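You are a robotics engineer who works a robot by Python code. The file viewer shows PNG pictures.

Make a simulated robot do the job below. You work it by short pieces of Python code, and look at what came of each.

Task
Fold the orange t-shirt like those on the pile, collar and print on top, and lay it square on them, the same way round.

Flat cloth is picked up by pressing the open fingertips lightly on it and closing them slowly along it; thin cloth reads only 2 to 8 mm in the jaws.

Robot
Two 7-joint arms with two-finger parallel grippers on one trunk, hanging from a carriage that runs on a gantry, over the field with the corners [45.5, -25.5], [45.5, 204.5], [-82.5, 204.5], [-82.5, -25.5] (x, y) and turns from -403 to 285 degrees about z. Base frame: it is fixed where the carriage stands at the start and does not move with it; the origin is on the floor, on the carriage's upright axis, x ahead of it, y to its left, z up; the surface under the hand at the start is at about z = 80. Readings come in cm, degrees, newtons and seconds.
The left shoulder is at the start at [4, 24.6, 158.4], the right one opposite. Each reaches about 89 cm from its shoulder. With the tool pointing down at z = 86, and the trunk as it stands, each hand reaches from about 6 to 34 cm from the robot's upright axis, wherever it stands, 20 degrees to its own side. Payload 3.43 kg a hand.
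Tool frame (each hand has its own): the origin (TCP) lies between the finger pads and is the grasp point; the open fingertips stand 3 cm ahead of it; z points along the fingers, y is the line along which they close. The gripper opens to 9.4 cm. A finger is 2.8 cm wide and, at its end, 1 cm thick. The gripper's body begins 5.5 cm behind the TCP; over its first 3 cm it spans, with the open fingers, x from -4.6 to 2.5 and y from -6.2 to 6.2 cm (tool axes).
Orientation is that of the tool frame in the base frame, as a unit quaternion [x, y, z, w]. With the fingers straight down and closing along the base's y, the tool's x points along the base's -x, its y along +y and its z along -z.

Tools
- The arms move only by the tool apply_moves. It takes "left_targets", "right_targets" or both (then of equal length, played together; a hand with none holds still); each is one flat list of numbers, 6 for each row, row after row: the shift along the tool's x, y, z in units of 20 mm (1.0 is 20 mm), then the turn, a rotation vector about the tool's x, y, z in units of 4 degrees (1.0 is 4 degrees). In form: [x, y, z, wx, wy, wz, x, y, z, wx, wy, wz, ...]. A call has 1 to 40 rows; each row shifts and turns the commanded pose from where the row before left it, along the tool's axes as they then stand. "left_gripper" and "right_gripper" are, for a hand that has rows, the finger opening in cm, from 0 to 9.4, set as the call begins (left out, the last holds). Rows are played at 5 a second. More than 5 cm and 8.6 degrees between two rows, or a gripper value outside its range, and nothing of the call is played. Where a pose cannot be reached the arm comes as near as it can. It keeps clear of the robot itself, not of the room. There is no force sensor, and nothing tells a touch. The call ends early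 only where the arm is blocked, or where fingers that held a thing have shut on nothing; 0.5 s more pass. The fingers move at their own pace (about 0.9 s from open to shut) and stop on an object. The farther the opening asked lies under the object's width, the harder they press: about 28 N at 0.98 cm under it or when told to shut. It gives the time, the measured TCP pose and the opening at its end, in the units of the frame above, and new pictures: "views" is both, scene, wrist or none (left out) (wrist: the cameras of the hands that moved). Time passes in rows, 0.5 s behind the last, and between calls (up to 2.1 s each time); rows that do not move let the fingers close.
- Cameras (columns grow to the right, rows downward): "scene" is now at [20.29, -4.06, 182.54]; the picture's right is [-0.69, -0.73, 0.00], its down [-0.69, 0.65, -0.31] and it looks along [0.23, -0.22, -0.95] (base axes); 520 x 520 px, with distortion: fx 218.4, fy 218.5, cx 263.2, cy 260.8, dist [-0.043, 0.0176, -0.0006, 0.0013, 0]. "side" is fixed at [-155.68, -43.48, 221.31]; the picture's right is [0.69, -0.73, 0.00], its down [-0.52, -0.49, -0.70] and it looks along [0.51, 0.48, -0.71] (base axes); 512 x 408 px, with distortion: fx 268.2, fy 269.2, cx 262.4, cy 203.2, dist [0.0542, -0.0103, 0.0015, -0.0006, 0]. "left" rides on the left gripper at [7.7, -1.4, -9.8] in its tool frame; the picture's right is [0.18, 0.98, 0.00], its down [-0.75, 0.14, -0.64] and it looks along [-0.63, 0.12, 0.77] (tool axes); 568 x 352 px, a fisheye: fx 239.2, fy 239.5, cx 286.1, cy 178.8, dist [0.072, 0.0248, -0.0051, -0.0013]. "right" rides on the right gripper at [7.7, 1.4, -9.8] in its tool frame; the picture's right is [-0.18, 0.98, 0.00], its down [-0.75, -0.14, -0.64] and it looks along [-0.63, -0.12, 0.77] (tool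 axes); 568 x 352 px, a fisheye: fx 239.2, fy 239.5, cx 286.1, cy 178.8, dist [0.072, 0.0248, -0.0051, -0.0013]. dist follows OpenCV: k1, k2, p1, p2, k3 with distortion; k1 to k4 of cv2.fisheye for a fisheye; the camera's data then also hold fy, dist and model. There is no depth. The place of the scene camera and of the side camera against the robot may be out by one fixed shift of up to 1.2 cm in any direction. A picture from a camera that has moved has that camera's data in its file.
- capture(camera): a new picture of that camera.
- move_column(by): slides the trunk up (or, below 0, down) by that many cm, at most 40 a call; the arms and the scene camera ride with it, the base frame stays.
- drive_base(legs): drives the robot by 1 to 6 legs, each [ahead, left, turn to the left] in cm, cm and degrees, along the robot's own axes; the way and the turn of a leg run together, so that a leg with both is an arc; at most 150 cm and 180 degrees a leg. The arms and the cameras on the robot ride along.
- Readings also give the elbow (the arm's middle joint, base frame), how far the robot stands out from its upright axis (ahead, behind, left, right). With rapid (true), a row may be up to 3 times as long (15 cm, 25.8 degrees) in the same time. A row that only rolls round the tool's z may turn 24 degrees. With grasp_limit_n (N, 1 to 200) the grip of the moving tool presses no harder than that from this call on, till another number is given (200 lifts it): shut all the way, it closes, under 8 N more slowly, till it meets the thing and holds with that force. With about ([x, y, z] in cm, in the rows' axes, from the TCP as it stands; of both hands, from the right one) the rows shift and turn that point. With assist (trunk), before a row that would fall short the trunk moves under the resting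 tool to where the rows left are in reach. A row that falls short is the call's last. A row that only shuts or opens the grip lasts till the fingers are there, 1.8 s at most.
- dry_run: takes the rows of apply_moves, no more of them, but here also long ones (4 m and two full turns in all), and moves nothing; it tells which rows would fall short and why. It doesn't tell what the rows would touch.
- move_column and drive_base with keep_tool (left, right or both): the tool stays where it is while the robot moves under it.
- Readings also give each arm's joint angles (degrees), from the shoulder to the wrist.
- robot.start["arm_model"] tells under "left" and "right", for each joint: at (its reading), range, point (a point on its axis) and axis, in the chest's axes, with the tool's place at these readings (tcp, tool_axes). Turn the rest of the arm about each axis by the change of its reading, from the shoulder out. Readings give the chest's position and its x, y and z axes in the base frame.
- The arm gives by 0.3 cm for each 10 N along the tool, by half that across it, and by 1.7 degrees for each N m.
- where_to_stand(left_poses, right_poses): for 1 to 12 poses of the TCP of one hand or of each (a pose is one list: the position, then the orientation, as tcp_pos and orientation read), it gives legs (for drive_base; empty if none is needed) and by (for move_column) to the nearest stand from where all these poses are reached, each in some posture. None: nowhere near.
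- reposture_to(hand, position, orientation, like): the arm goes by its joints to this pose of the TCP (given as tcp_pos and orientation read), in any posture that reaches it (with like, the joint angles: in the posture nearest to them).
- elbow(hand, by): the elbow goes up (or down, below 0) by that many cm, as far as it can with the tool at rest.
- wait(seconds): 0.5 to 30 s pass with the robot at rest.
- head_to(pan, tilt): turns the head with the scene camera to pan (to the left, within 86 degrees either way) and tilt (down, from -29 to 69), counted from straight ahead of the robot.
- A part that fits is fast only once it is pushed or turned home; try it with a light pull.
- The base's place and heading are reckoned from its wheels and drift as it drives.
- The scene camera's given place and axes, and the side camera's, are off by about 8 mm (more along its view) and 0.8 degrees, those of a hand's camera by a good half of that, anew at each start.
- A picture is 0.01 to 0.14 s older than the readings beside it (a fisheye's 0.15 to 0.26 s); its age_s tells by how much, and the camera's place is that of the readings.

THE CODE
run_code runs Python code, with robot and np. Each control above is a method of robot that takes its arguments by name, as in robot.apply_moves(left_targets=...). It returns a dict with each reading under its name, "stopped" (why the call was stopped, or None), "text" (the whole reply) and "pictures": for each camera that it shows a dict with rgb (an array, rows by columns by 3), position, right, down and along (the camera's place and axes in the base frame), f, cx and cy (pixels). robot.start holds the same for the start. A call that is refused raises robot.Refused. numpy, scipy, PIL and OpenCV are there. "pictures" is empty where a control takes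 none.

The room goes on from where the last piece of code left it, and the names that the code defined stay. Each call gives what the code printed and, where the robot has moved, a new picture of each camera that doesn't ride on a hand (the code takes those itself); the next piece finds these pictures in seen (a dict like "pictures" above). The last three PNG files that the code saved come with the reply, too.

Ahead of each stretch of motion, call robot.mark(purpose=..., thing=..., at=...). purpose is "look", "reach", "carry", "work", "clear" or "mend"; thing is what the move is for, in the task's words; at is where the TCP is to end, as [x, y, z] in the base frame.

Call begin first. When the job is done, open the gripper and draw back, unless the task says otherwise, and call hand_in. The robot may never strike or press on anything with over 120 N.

Request:
begin()

```text
The code runs in /workdir/runs/start0.
clock: 0.0
left_tcp_pos: [38.67, -6.42, 105.87]
left_orientation: [0.0, 1.0, 0.0, 0.0]
left_gripper_width: 9.41
left_joint angles: [9.3, -8.3, -40.3, 80.8, -4.0, -93.2, 45.0]
left_elbow: [11.7, 17.8, 126.0]
right_tcp_pos: [38.95, -42.21, 109.41]
right_orientation: [0.0, 1.0, 0.001, 0.001]
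right_gripper_width: 9.41
right_joint angles: [0.0, -0.2, 26.9, 101.2, -0.3, -101.0, -26.6]
right_elbow: [6.8, -25.9, 124.5]
trunk travel left (down, up): [-73.7, 4.4]
robot x, y, heading: [-0.22, -0.13, -0.0]
stands out: [44.0, 9.0, 31.0, 48.0]
chest position: [0.0, -0.0, 158.43]
chest axes: [[1.0, 0.0, 0.0], [0.0, 1.0, 0.0], [0.0, 0.0, 1.0]]
head pan, tilt: [-43.3, 71.7]
at 0 s; pictures: scene, side
```

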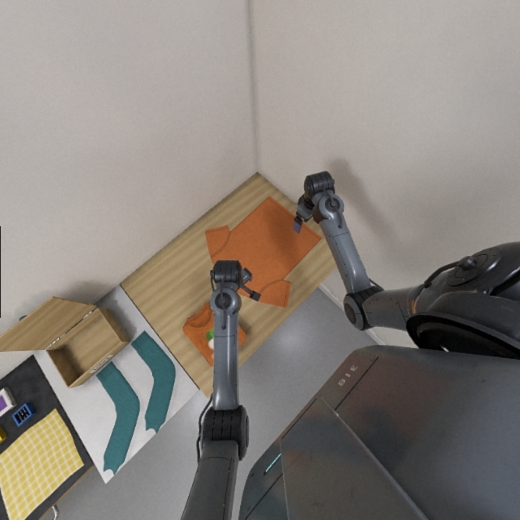

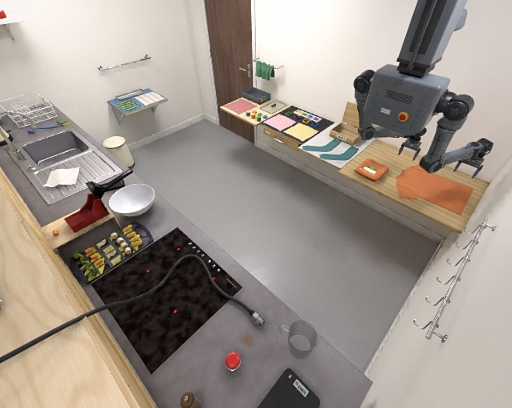

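```python
import cv2, json
from PIL import Image
print({k:(type(v).__name__) for k,v in robot.start.items()})
print(robot.start['text'])
print(robot.start['arm_model'])
P0={}
for c in ['scene','side','left','right']:
    r=robot.capture(camera=c)
    P0[c]=r['pictures'][c]
    print(c,{k:(v if k!='rgb' else v.shape) for k,v in P0[c].items()})
def save(name,img,scale=1,crop=None):
    if crop is not None:
        x0,y0,x1,y1=crop; img=img[y0:y1,x0:x1]
    if scale!=1: img=cv2.resize(img,None,fx=scale,fy=scale,interpolation=cv2.INTER_CUBIC)
    Image.fromarray(img).save(name)
save('a.png',P0['scene']['rgb'],5,(160,160,360,400))
save('b.png',P0['left']['rgb'],2)
save('c.png',P0['right']['rgb'],2)
```

```text
{'stopped': 'NoneType', 'text': 'str', 'clock': 'float', 'left_tcp_pos': 'list', 'left_orientation': 'list', 'left_gripper_width': 'float', 'left_joint angles': 'list', 'left_elbow': 'list', 'right_tcp_pos': 'list', 'right_orientation': 'list', 'right_gripper_width': 'float', 'right_joint angles': 'list', 'right_elbow': 'list', 'trunk travel left (down, up)': 'list', 'robot x, y, heading': 'list', 'stands out': 'list', 'chest position': 'list', 'chest axes': 'list', 'head pan, tilt': 'list', 'pictures': 'dict', 'arm_model': 'dict'}
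clock: 0.0
left_tcp_pos: [38.67, -6.42, 105.87]
left_orientation: [0.0, 1.0, 0.0, 0.0]
left_gripper_width: 9.41
left_joint angles: [9.3, -8.3, -40.3, 80.8, -4.0, -93.2, 45.0]
left_elbow: [11.7, 17.8, 126.0]
right_tcp_pos: [38.95, -42.21, 109.41]
right_orientation: [0.0, 1.0, 0.001, 0.001]
right_gripper_width: 9.41
right_joint angles: [0.0, -0.2, 26.9, 101.2, -0.3, -101.0, -26.6]
right_elbow: [6.8, -25.9, 124.5]
trunk travel left (down, up): [-73.7, 4.4]
robot x, y, heading: [-0.22, -0.13, -0.0]
stands out: [44.0, 9.0, 31.0, 48.0]
chest position: [0.0, -0.0, 158.43]
chest axes: [[1.0, 0.0, 0.0], [0.0, 1.0, 0.0], [0.0, 0.0, 1.0]]
head pan, tilt: [-43.3, 71.7]
{'left': {'at': [9.26, -8.25, -40.31, 80.77, -3.97, -93.18, 44.96], 'range': [[-66.0, 170.0], [-23.0, 147.0], [-147.0, 147.0], [2.0, 144.0], [-84.0, 84.0], [-115.0, 115.0], [-172.0, 172.0]], 'point': [[4.0, 17.32, 0.0], [4.0, 24.62, 0.0], [5.62, 23.16, -9.93], [11.7, 17.75, -32.42], [33.16, -0.91, -33.98], [38.68, -6.42, -33.55], [38.68, -6.42, -39.05]], 'axis': [[0.0, -1.0, 0.0], [0.987, 0.0, 0.161], [-0.1593, 0.1435, 0.9767], [-0.6561, -0.7546, 0.0039], [-0.039, 0.039, 0.9985], [-0.7067, -0.7075, 0.0001], [0.0003, -0.0002, 1.0]], 'slides': [False, False, False, False, False, False, False], 'tcp': [38.67, -6.42, -52.55], 'tool_axes': [[-1.0, 0.0002, 0.0003], [0.0002, 1.0, 0.0002], [-0.0003, 0.0002, -1.0]]}, 'right': {'at': [-0.01, -0.17, 26.93, 101.16, -0.26, -101.04, -26.63], 'range': [[-66.0, 170.0], [-23.0, 147.0], [-147.0, 147.0], [2.0, 144.0], [-84.0, 84.0], [-115.0, 115.0], [-172.0, 172.0]], 'point': [[4.0, -17.32, 0.0], [4.0, -24.62, 0.0], [4.0, -24.59, -10.16], [6.78, -25.93, -33.88], [32.08, -38.79, -31.52], [38.93, -42.24, -30.02], [38.94, -42.23, -35.52]], 'axis': [[0.0, -1.0, 0.0], [-1.0, 0.0, 0.0002], [-0.0002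, 0.003, -1.0], [-0.453, -0.8915, -0.0026], [0.1723, -0.0847, -0.9814], [-0.4489, -0.8936, -0.0017], [0.0012, 0.0013, -1.0]], 'slides': [False, False, False, False, False, False, False], 'tcp': [38.95, -42.21, -49.02], 'tool_axes': [[-1.0, 0.0009, -0.0012], [0.0009, 1.0, 0.0013], [0.0012, 0.0013, -1.0]]}}
scene {'position': array([ 20.29,  -4.06, 182.54]), 'right': array([-0.6864, -0.7272,  0.    ]), 'down': array([-0.6903,  0.6516, -0.3145]), 'along': array([ 0.2287, -0.2159, -0.9492]), 'f': 218.4, 'cx': 263.2, 'cy': 260.8, 'fy': 218.5, 'dist': array([-0.043 ,  0.0176, -0.0006,  0.0013,  0.    ]), 'model': 'radial', 'age_s': 0.034, 'rgb': (520, 520, 3)}
side {'position': array([-155.68,  -43.48,  221.31]), 'right': array([ 0.6857, -0.7279,  0.    ]), 'down': array([-0.5178, -0.4878, -0.7029]), 'along': array([ 0.5116,  0.4819, -0.7113]), 'f': 268.2, 'cx': 262.4, 'cy': 203.2, 'fy': 269.2, 'dist': array([ 0.0542, -0.0103,  0.0015, -0.0006,  0.    ]), 'model': 'radial', 'age_s': 0.034, 'rgb': (408, 512, 3)}
left {'position': array([ 30.94,  -7.81, 115.59]), 'right': array([-1.847e-01,  9.828e-01,  9.000e-04]), 'down': array([0.7528, 0.1408, 0.643 ]), 'along': array([ 0.6318,  0.1194, -0.7659]), 'f': 239.2, 'cx': 286.1, 'cy': 178.8, 'fy': 239.5, 'dist': array([ 0.072 ,  0.0248, -0.0051, -0.0013]), 'model': 'fisheye', 'age_s': 0.204, 'rgb': (352, 568, 3)}
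right {'position': array([ 31.24, -40.73, 119.15]), 'right': array([0.184 , 0.9829, 0.0026]), 'down': array([ 0.752 , -0.1425,  0.6436]), 'along': array([ 0.633 , -0.1165, -0.7654]), 'f': 239.2, 'cx': 286.1, 'cy': 178.8, 'fy': 239.5, 'dist': array([ 0.072 ,  0.0248, -0.0051, -0.0013]), 'model': 'fisheye', 'age_s': 0.212, 'rgb': (352, 568, 3)}
at 0 s; pictures: a.png, b.png, c.png
```

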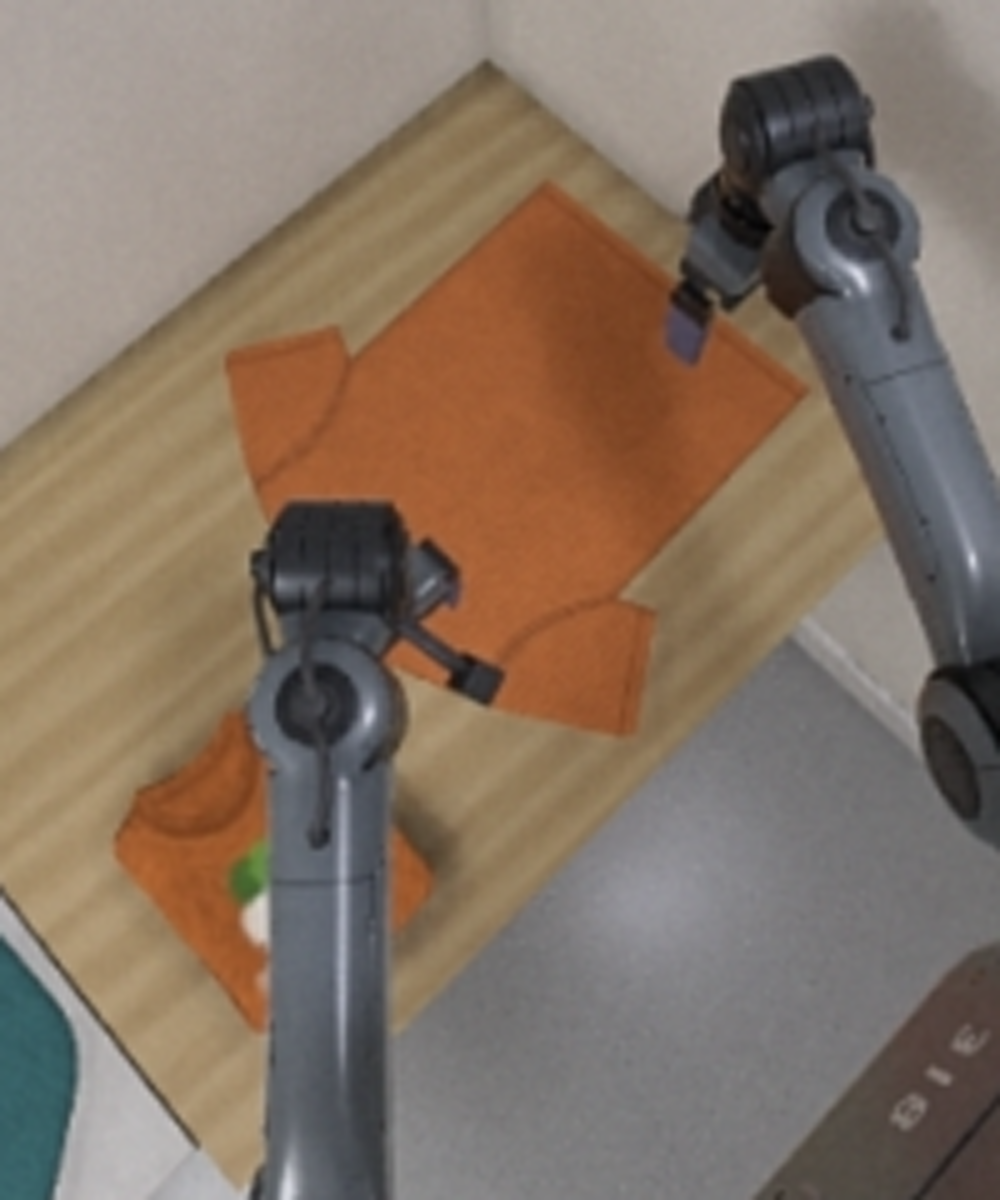

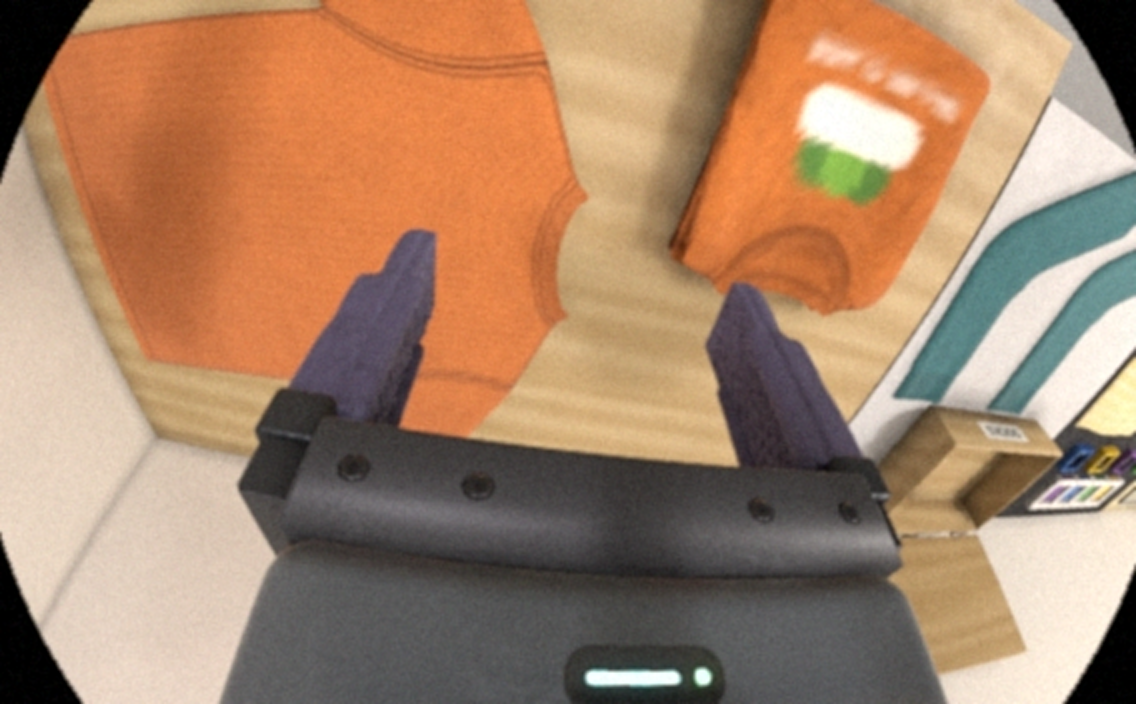

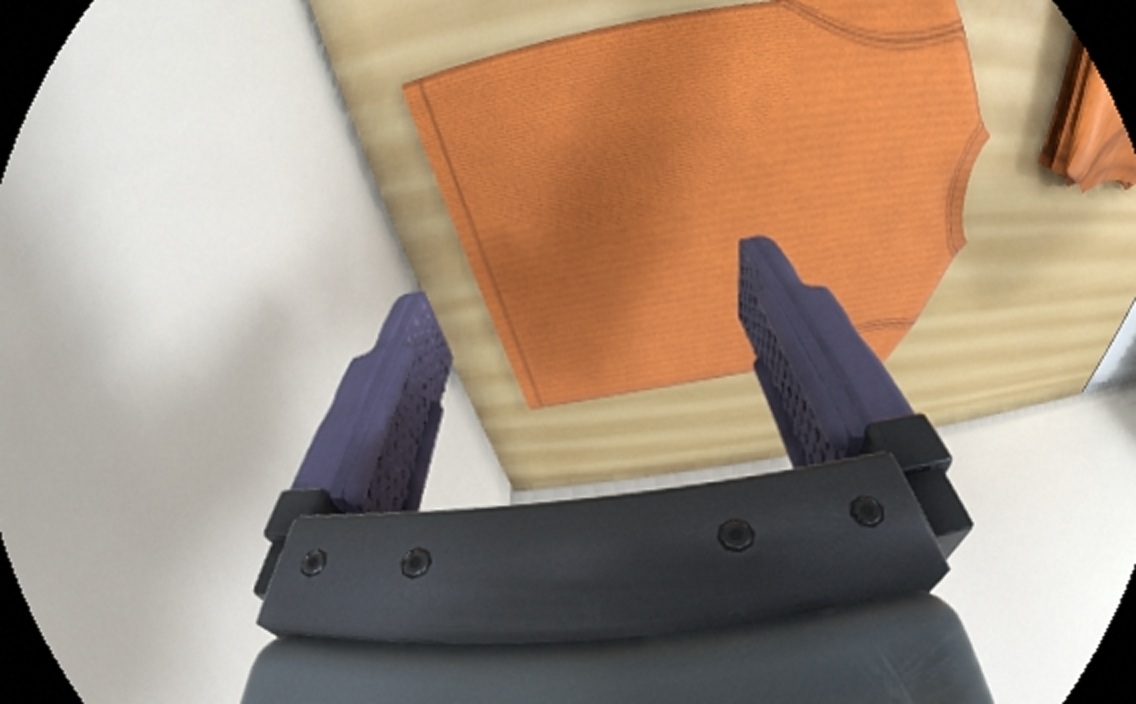

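```python
from scipy.spatial.transform import Rotation as Rot
def proj(pic,X):
    X=np.asarray(X,float); sh=X.shape[:-1]; X=X.reshape(-1,3)
    d=X-pic['position']
    x=d@pic['right']; y=d@pic['down']; z=d@pic['along']
    k=pic['dist']
    if pic['model']=='fisheye':
        r=np.hypot(x,y)+1e-12; th=np.arctan2(r,z)
        td=th*(1+k[0]*th**2+k[1]*th**4+k[2]*th**6+k[3]*th**8)
        u=pic['f']*td*x/r+pic['cx']; v=pic['fy']*td*y/r+pic['cy']
        bad=th>1.4
    else:
        a=x/z;b=y/z;r2=a*a+b*b
        rad=1+k[0]*r2+k[1]*r2**2+k[4]*r2**3
        u=pic['f']*(a*rad+2*k[2]*a*b+k[3]*(r2+2*a*a))+pic['cx']
        v=pic['fy']*(b*rad+k[2]*(r2+2*b*b)+2*k[3]*a*b)+pic['cy']
        bad=(z<=0)|(r2>4)
    u[bad]=-1e4;v[bad]=-1e4
    return np.stack([u,v],-1).reshape(*sh,2)
def ray(pic,u,v):
    K=np.array([[pic['f'],0,pic['cx']],[0,pic['fy'],pic['cy']],[0,0,1]])
    p=np.array([[[u,v]]],float)
    if pic['model']=='fisheye': q=cv2.fisheye.undistortPoints(p,K,np.array(pic['dist'][:4]))[0,0]
    else: q=cv2.undistortPoints(p,K,np.array(pic['dist']))[0,0]
    d=q[0]*pic['right']+q[1]*pic['down']+pic['along']
    return d/np.linalg.norm(d)
def onz(pic,u,v,z):
    d=ray(pic,u,v); t=(z-pic['position'][2])/d[2]
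    return pic['position']+t*d
def tri(obs):
    A=np.zeros((3,3));b=np.zeros(3)
    L=[]
    for pic,u,v in obs:
        d=ray(pic,u,v);M=np.eye(3)-np.outer(d,d);A+=M;b+=M@pic['position'];L.append((M,pic['position']))
    X=np.linalg.solve(A,b)
    return X,[round(float(np.linalg.norm(M@(X-p))),2) for M,p in L]
def ortho(pic,z=80,xr=(10,85),yr=(-65,45),s=10,grid=5,marks=()):
    # up = +x, left = +y
    xs=np.arange(xr[1],xr[0],-1/s); ys=np.arange(yr[1],yr[0],-1/s)
    Y,X=np.meshgrid(ys,xs)
    uv=proj(pic,np.stack([X,Y,np.full_like(X,z)],-1)).astype(np.float32)
    im=cv2.remap(pic['rgb'],uv[...,0],uv[...,1],cv2.INTER_CUBIC)
    if grid:
        ov=im.copy()
        for x in np.arange(np.ceil(xr[0]/grid)*grid,xr[1]+.01,grid):
            r=int(round((xr[1]-x)*s)); cv2.line(ov,(0,r),(im.shape[1],r),(0,0,255),1)
        for y in np.arange(np.ceil(yr[0]/grid)*grid,yr[1]+.01,grid):
            c=int(round((yr[1]-y)*s)); cv2.line(ov,(c,0),(c,im.shape[0]),(0,0,255),1)
        im=cv2.addWeighted(im,.75,ov,.25,0)
        for x in np.arange(np.ceil(xr[0]/grid)*grid,xr[1]+.01,grid):
            r=int(round((xr[1]-x)*s)); cv2.putText(im,'%g'%x,(2,r-2),0,.4,(0,0,160),1)
        for y in np.arange(np.ceil(yr[0]/grid)*grid,yr[1]+.01,grid):
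            c=int(round((yr[1]-y)*s)); cv2.putText(im,'%g'%y,(c+2,12),0,.4,(0,0,160),1)
    for m in marks:
        cv2.drawMarker(im,(int(round((yr[1]-m[1])*s)),int(round((xr[1]-m[0])*s))),(0,255,0),cv2.MARKER_CROSS,10,1)
    return im
save('a.png',ortho(P0['scene']))
save('b.png',ortho(P0['left']))
save('c.png',ortho(P0['right']))
```

```text
at 0 s; pictures: a.png, b.png, c.png
```

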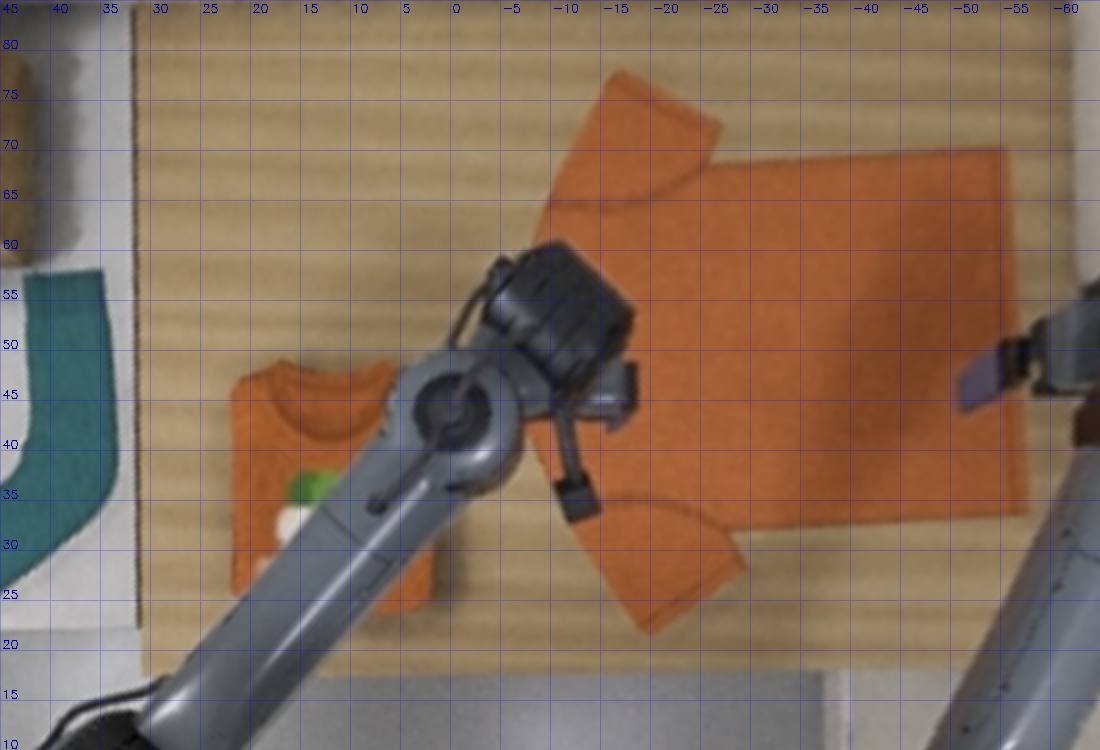

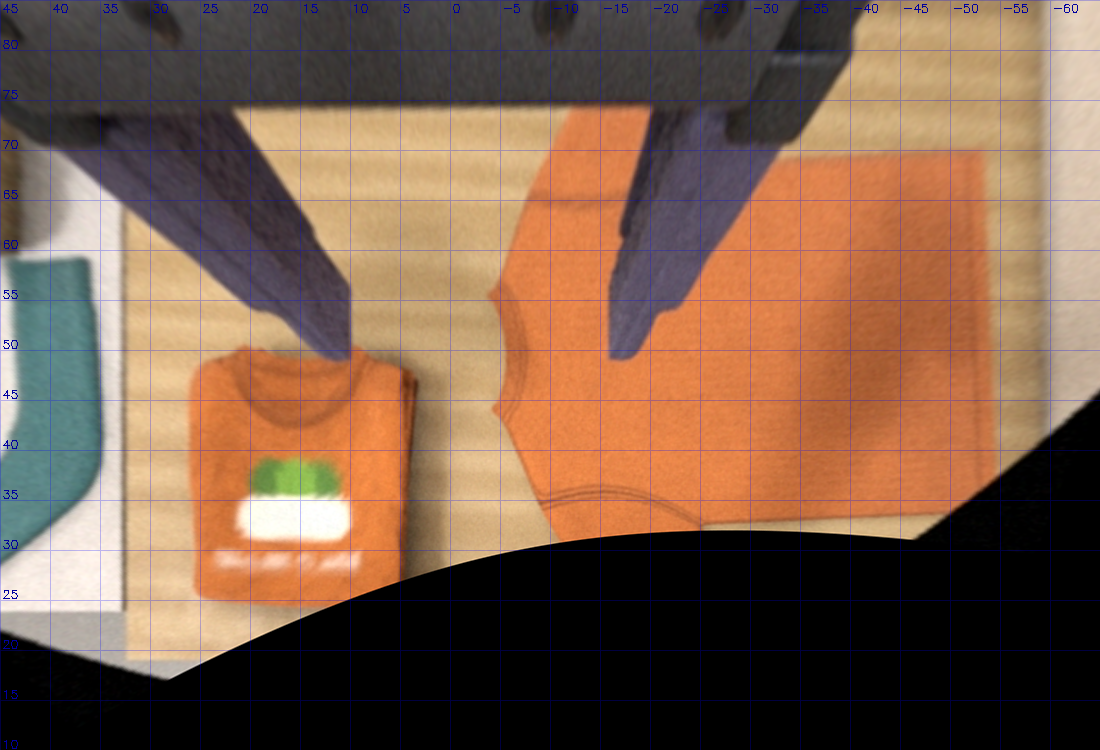

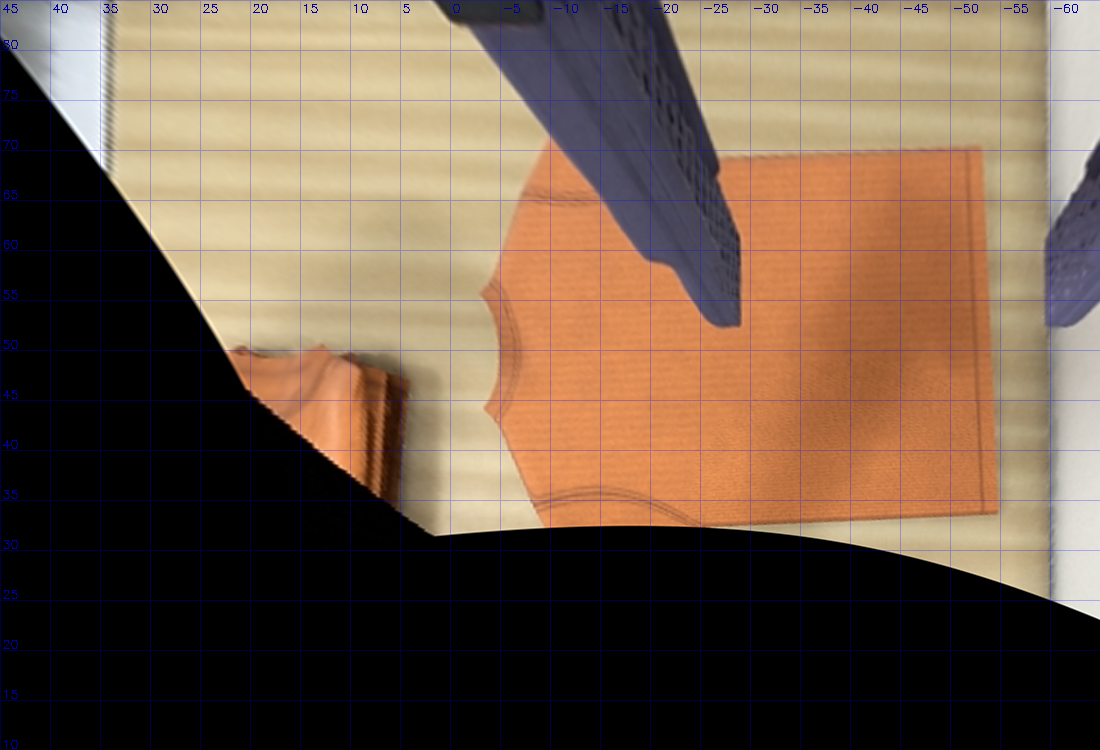

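```python
def avg(c,n=6):
    ps=[robot.capture(camera=c)['pictures'][c] for i in range(n)]
    p=dict(ps[0]); p['rgb']=np.mean([q['rgb'].astype(float) for q in ps],0).round().astype(np.uint8); return p
A0={c:avg(c) for c in ['scene','side','left','right']}
save('a.png',A0['left']['rgb'],6,(320,0,510,170))
save('b.png',A0['right']['rgb'],10,(470,0,568,130))
save('c.png',A0['side']['rgb'],8,(340,140,490,240))
```

```text
at 0 s; pictures: a.png, b.png, c.png
```

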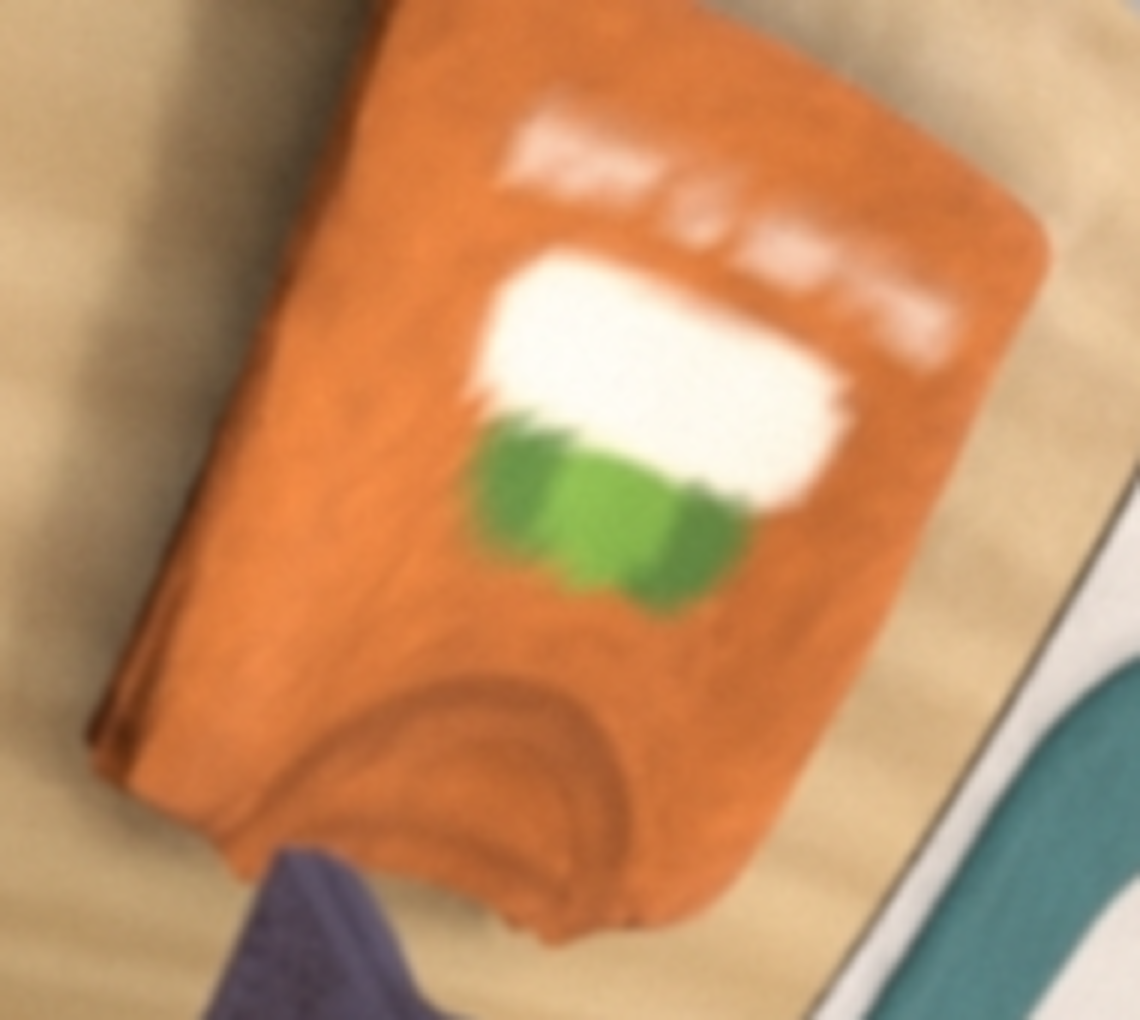

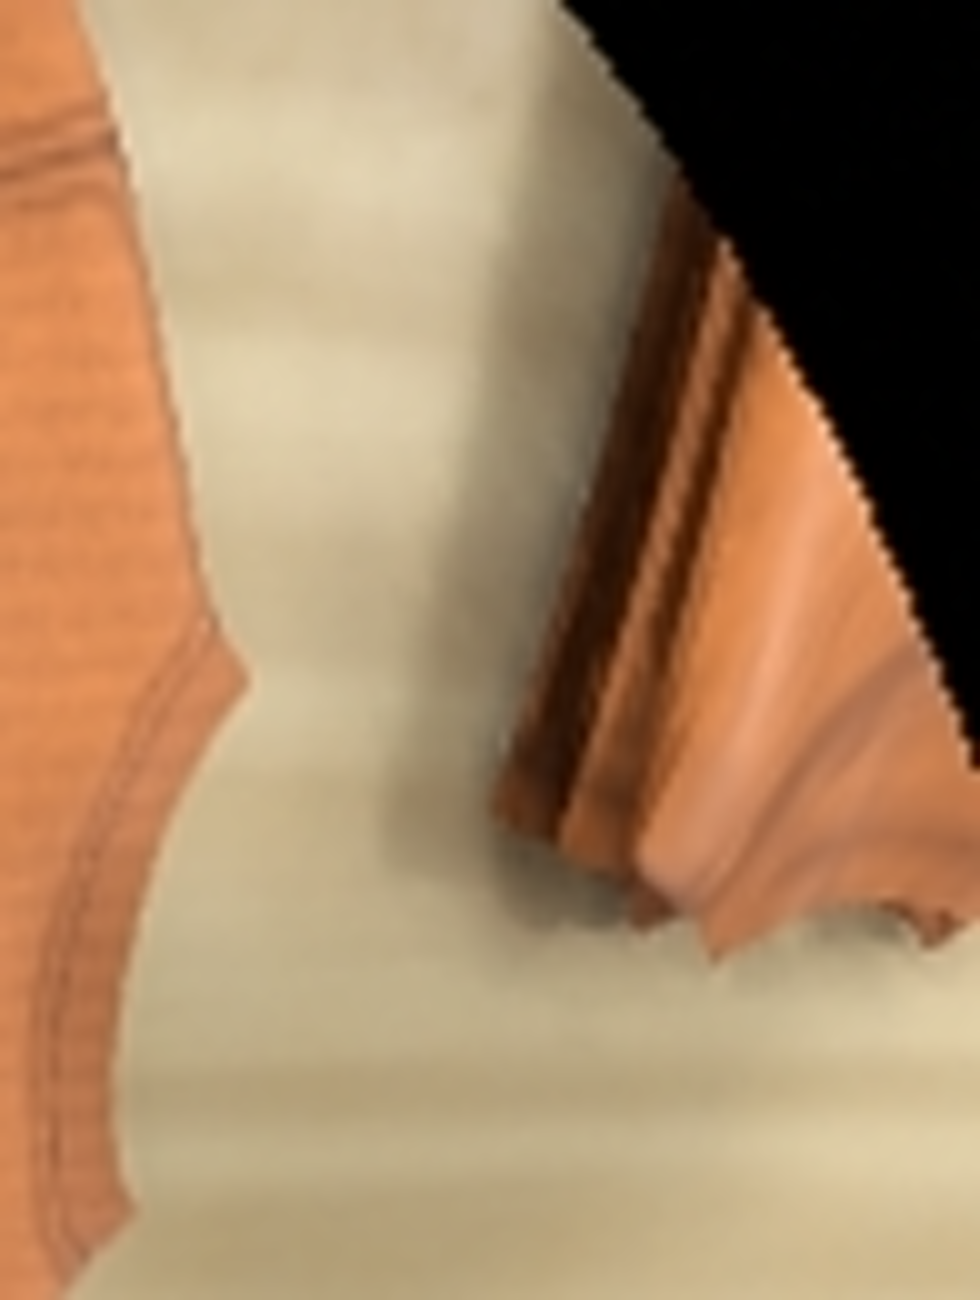

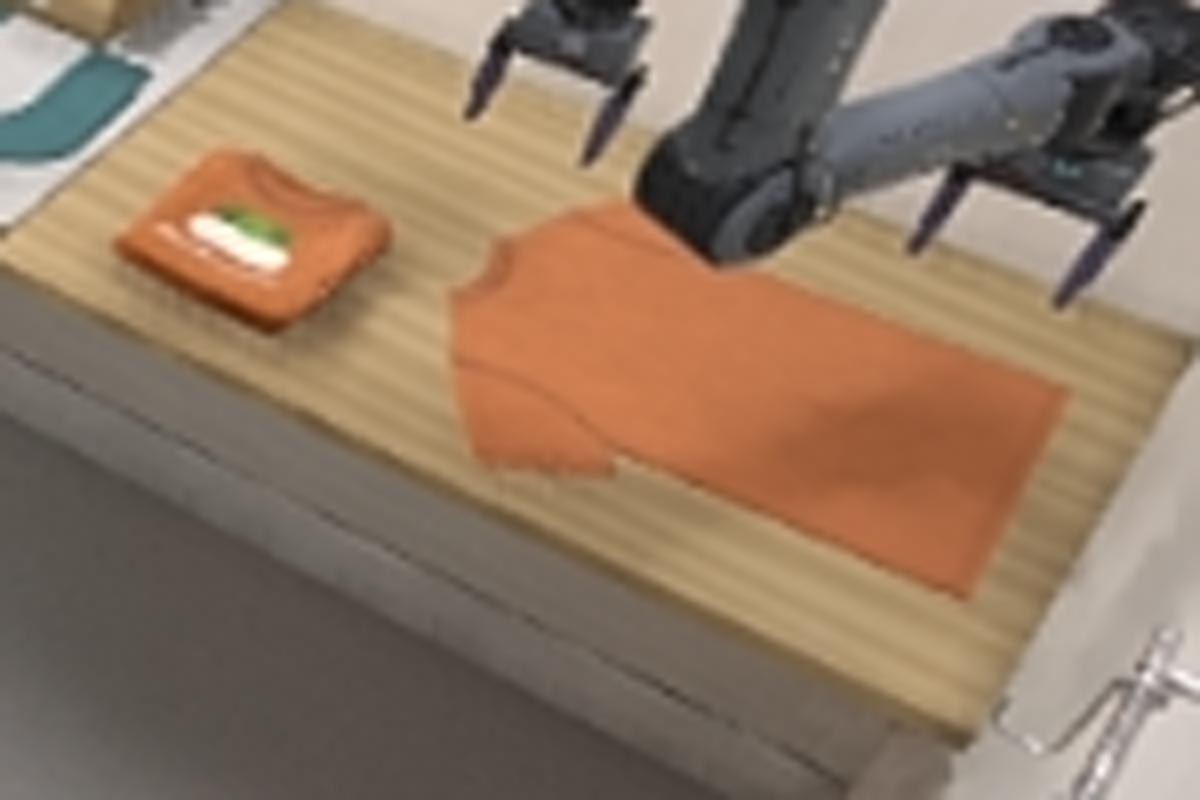

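```python
def z2(u,v,s,x0=0,y0=0): return ((u+.5)/s-.5+x0,(v+.5)/s-.5+y0)
L,R,S,D=A0['left'],A0['right'],A0['scene'],A0['side']
print('collar near',tri([(L,*z2(587,197,2)),(R,*z2(249,683,10,470,0))]))
print('collar far',tri([(L,*z2(567,317,2)),(R,*z2(133,1212,10,470,0))]))
print('hem far',tri([(L,*z2(150,359,2)),(R,*z2(532,409,2))]))
print('pile collar tip R',tri([(L,*z2(245,880,6,320,0)),(R,*z2(715,962,10,470,0))]))
print('pile corner top',tri([(L,*z2(130,790,6,320,0)),(R,*z2(640,860,10,470,0))]))
print('pile corner 2',tri([(L,*z2(95,770,6,320,0)),(R,*z2(560,850,10,470,0))]))
print('pile corner 3',tri([(L,*z2(85,740,6,320,0)),(R,*z2(492,815,10,470,0))]))
print('green left',tri([(L,*z2(740,560,6,320,0)),(S,*z2(232,885,5,160,160)),(D,*z2(218,208,8,340,140))]))
save('a.png',ortho(L,z=84,xr=(18,55),yr=(-5,32),s=25,grid=2))
save('b.png',ortho(S,z=84,xr=(18,55),yr=(-5,32),s=25,grid=2))
save('c.png',ortho(D,z=80,xr=(10,90),yr=(-65,35),s=10,grid=5))
```

```text
collar near (array([43.81296755, -4.27101531, 80.96089274]), [0.08, 0.08])
collar far (array([55.13869485, -3.75036323, 80.74499845]), [0.04, 0.04])
hem far (array([ 70.25367732, -52.85255892,  79.90043957]), [0.19, 0.19])
pile collar tip R (array([48.58843346,  7.70828063, 83.66181211]), [0.19, 0.19])
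pile corner top (array([46.10360342,  3.40019963, 84.51527618]), [0.08, 0.08])
pile corner 2 (array([46.48056641,  2.86114882, 83.01585115]), [0.09, 0.09])
pile corner 3 (array([46.56040879,  2.96050759, 81.04751077]), [0.06, 0.06])
green left (array([36.00063868, 16.41002915, 83.34032108]), [0.92, 1.3, 0.83])
at 0 s; pictures: a.png, b.png, c.png
```

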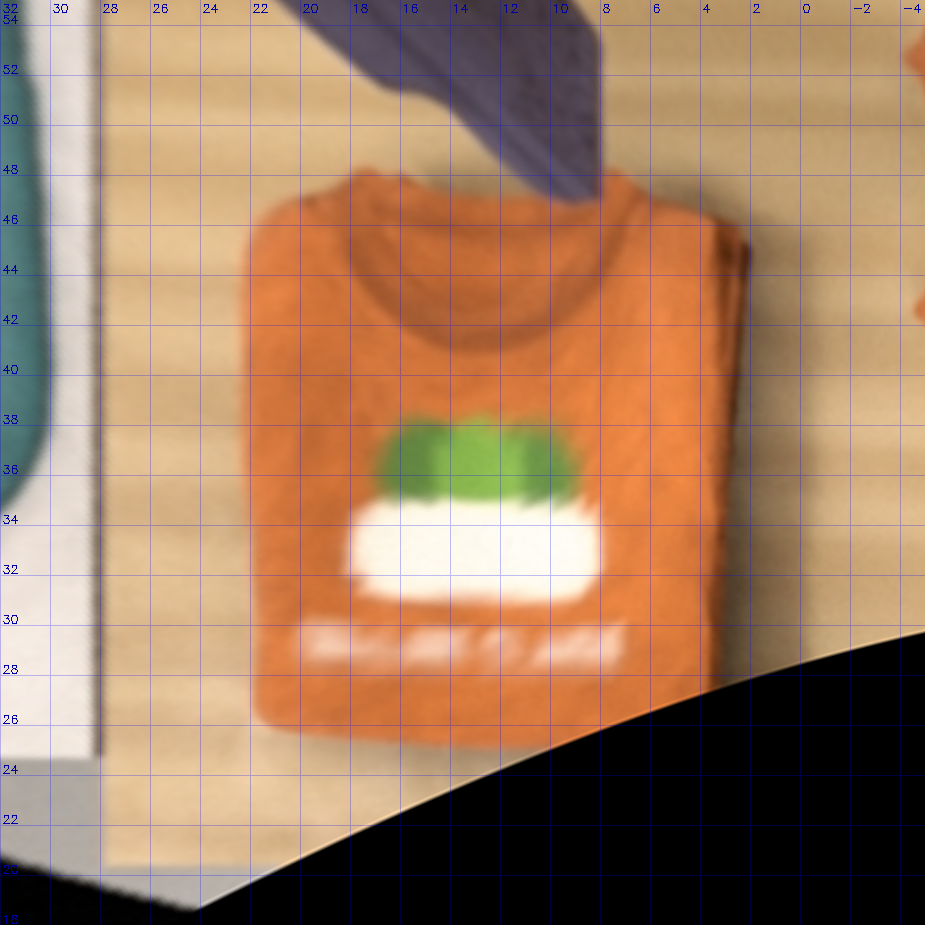

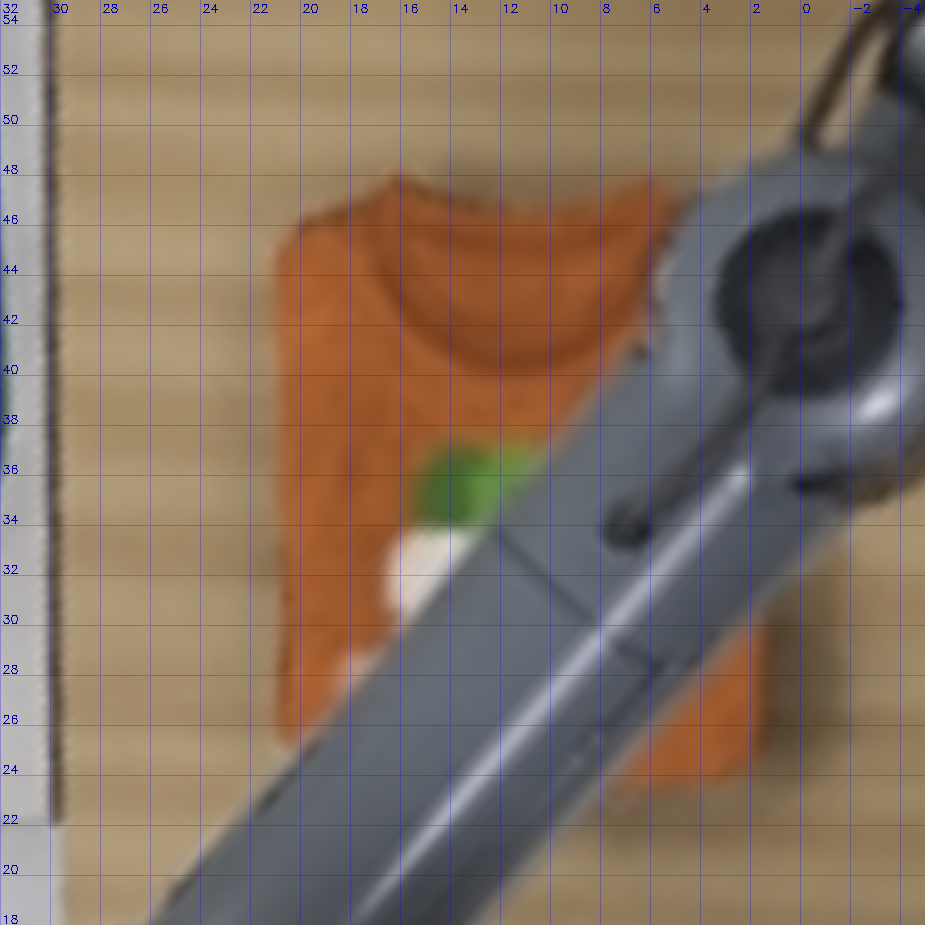

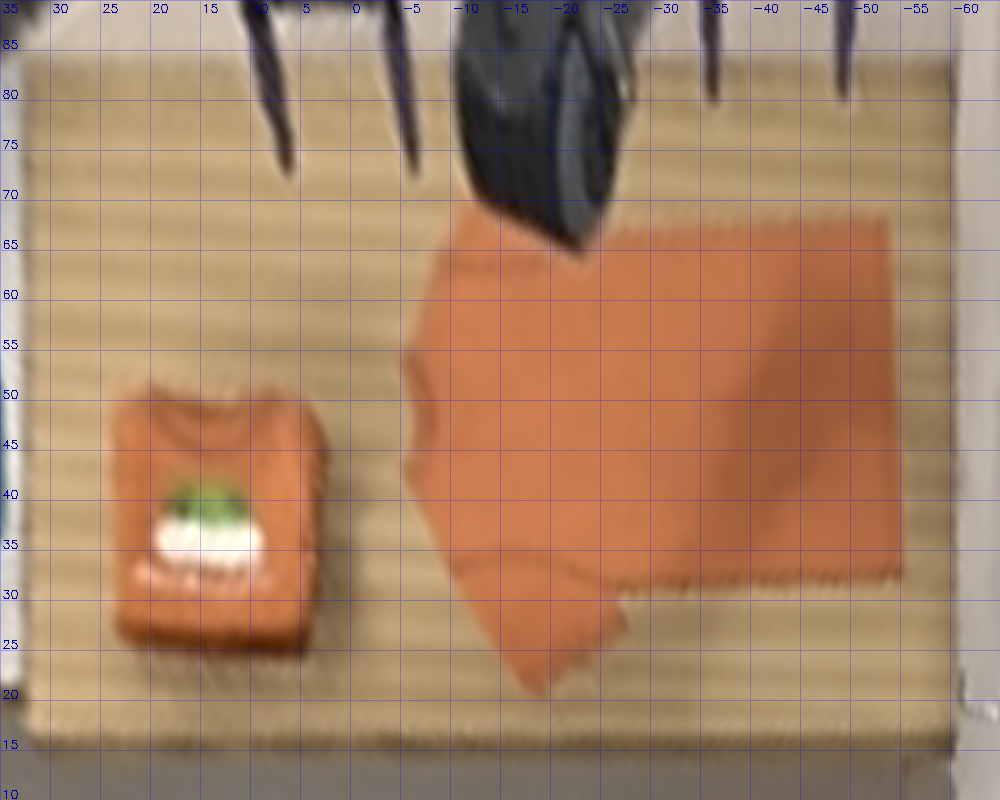

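```python
print('room corner',onz(L,*z2(157,438,2),80),onz(R,*z2(512,490,2),80),onz(S,*z2(487,60,5,160,160),80),onz(D,*z2(1198,340,8,340,140),80))
print('tri',tri([(L,*z2(157,438,2)),(R,*z2(512,490,2))]))
def ony(pic,u,v,y):
    d=ray(pic,u,v); return pic['position']+d*(y-pic['position'][1])/d[1]
def onx(pic,u,v,x):
    d=ray(pic,u,v); return pic['position']+d*(x-pic['position'][0])/d[0]
print('hooks',ony(D,495,227,-60),ony(D,445,338,-60))
print('trunk bottom',onx(D,366,128,-9),onx(D,410,138,-9))
save('a.png',ortho(R,z=80.3,xr=(28,75),yr=(-62,2),s=18,grid=2))
save('b.png',ortho(S,z=80.3,xr=(15,88),yr=(-62,2),s=15,grid=2))
save('c.png',D['rgb'],5,(330,0,512,220))
```

```text
room corner [ 86.5144818  -59.32912557  80.        ] [ 86.27656898 -59.79410325  80.        ] [ 86.81498926 -61.90724774  80.        ] [ 84.02484721 -60.28630511  80.        ]
tri (array([ 87.30255181, -60.12090996,  79.38473914]), [0.09, 0.09])
hooks [-54.80908616 -60.         146.8378273 ] [-105.43579982  -60.          147.25270501]
trunk bottom [ -9.          10.65793508 138.67750162] [ -9.         -13.74094629 142.12867688]
at 0 s; pictures: a.png, b.png, c.png
```

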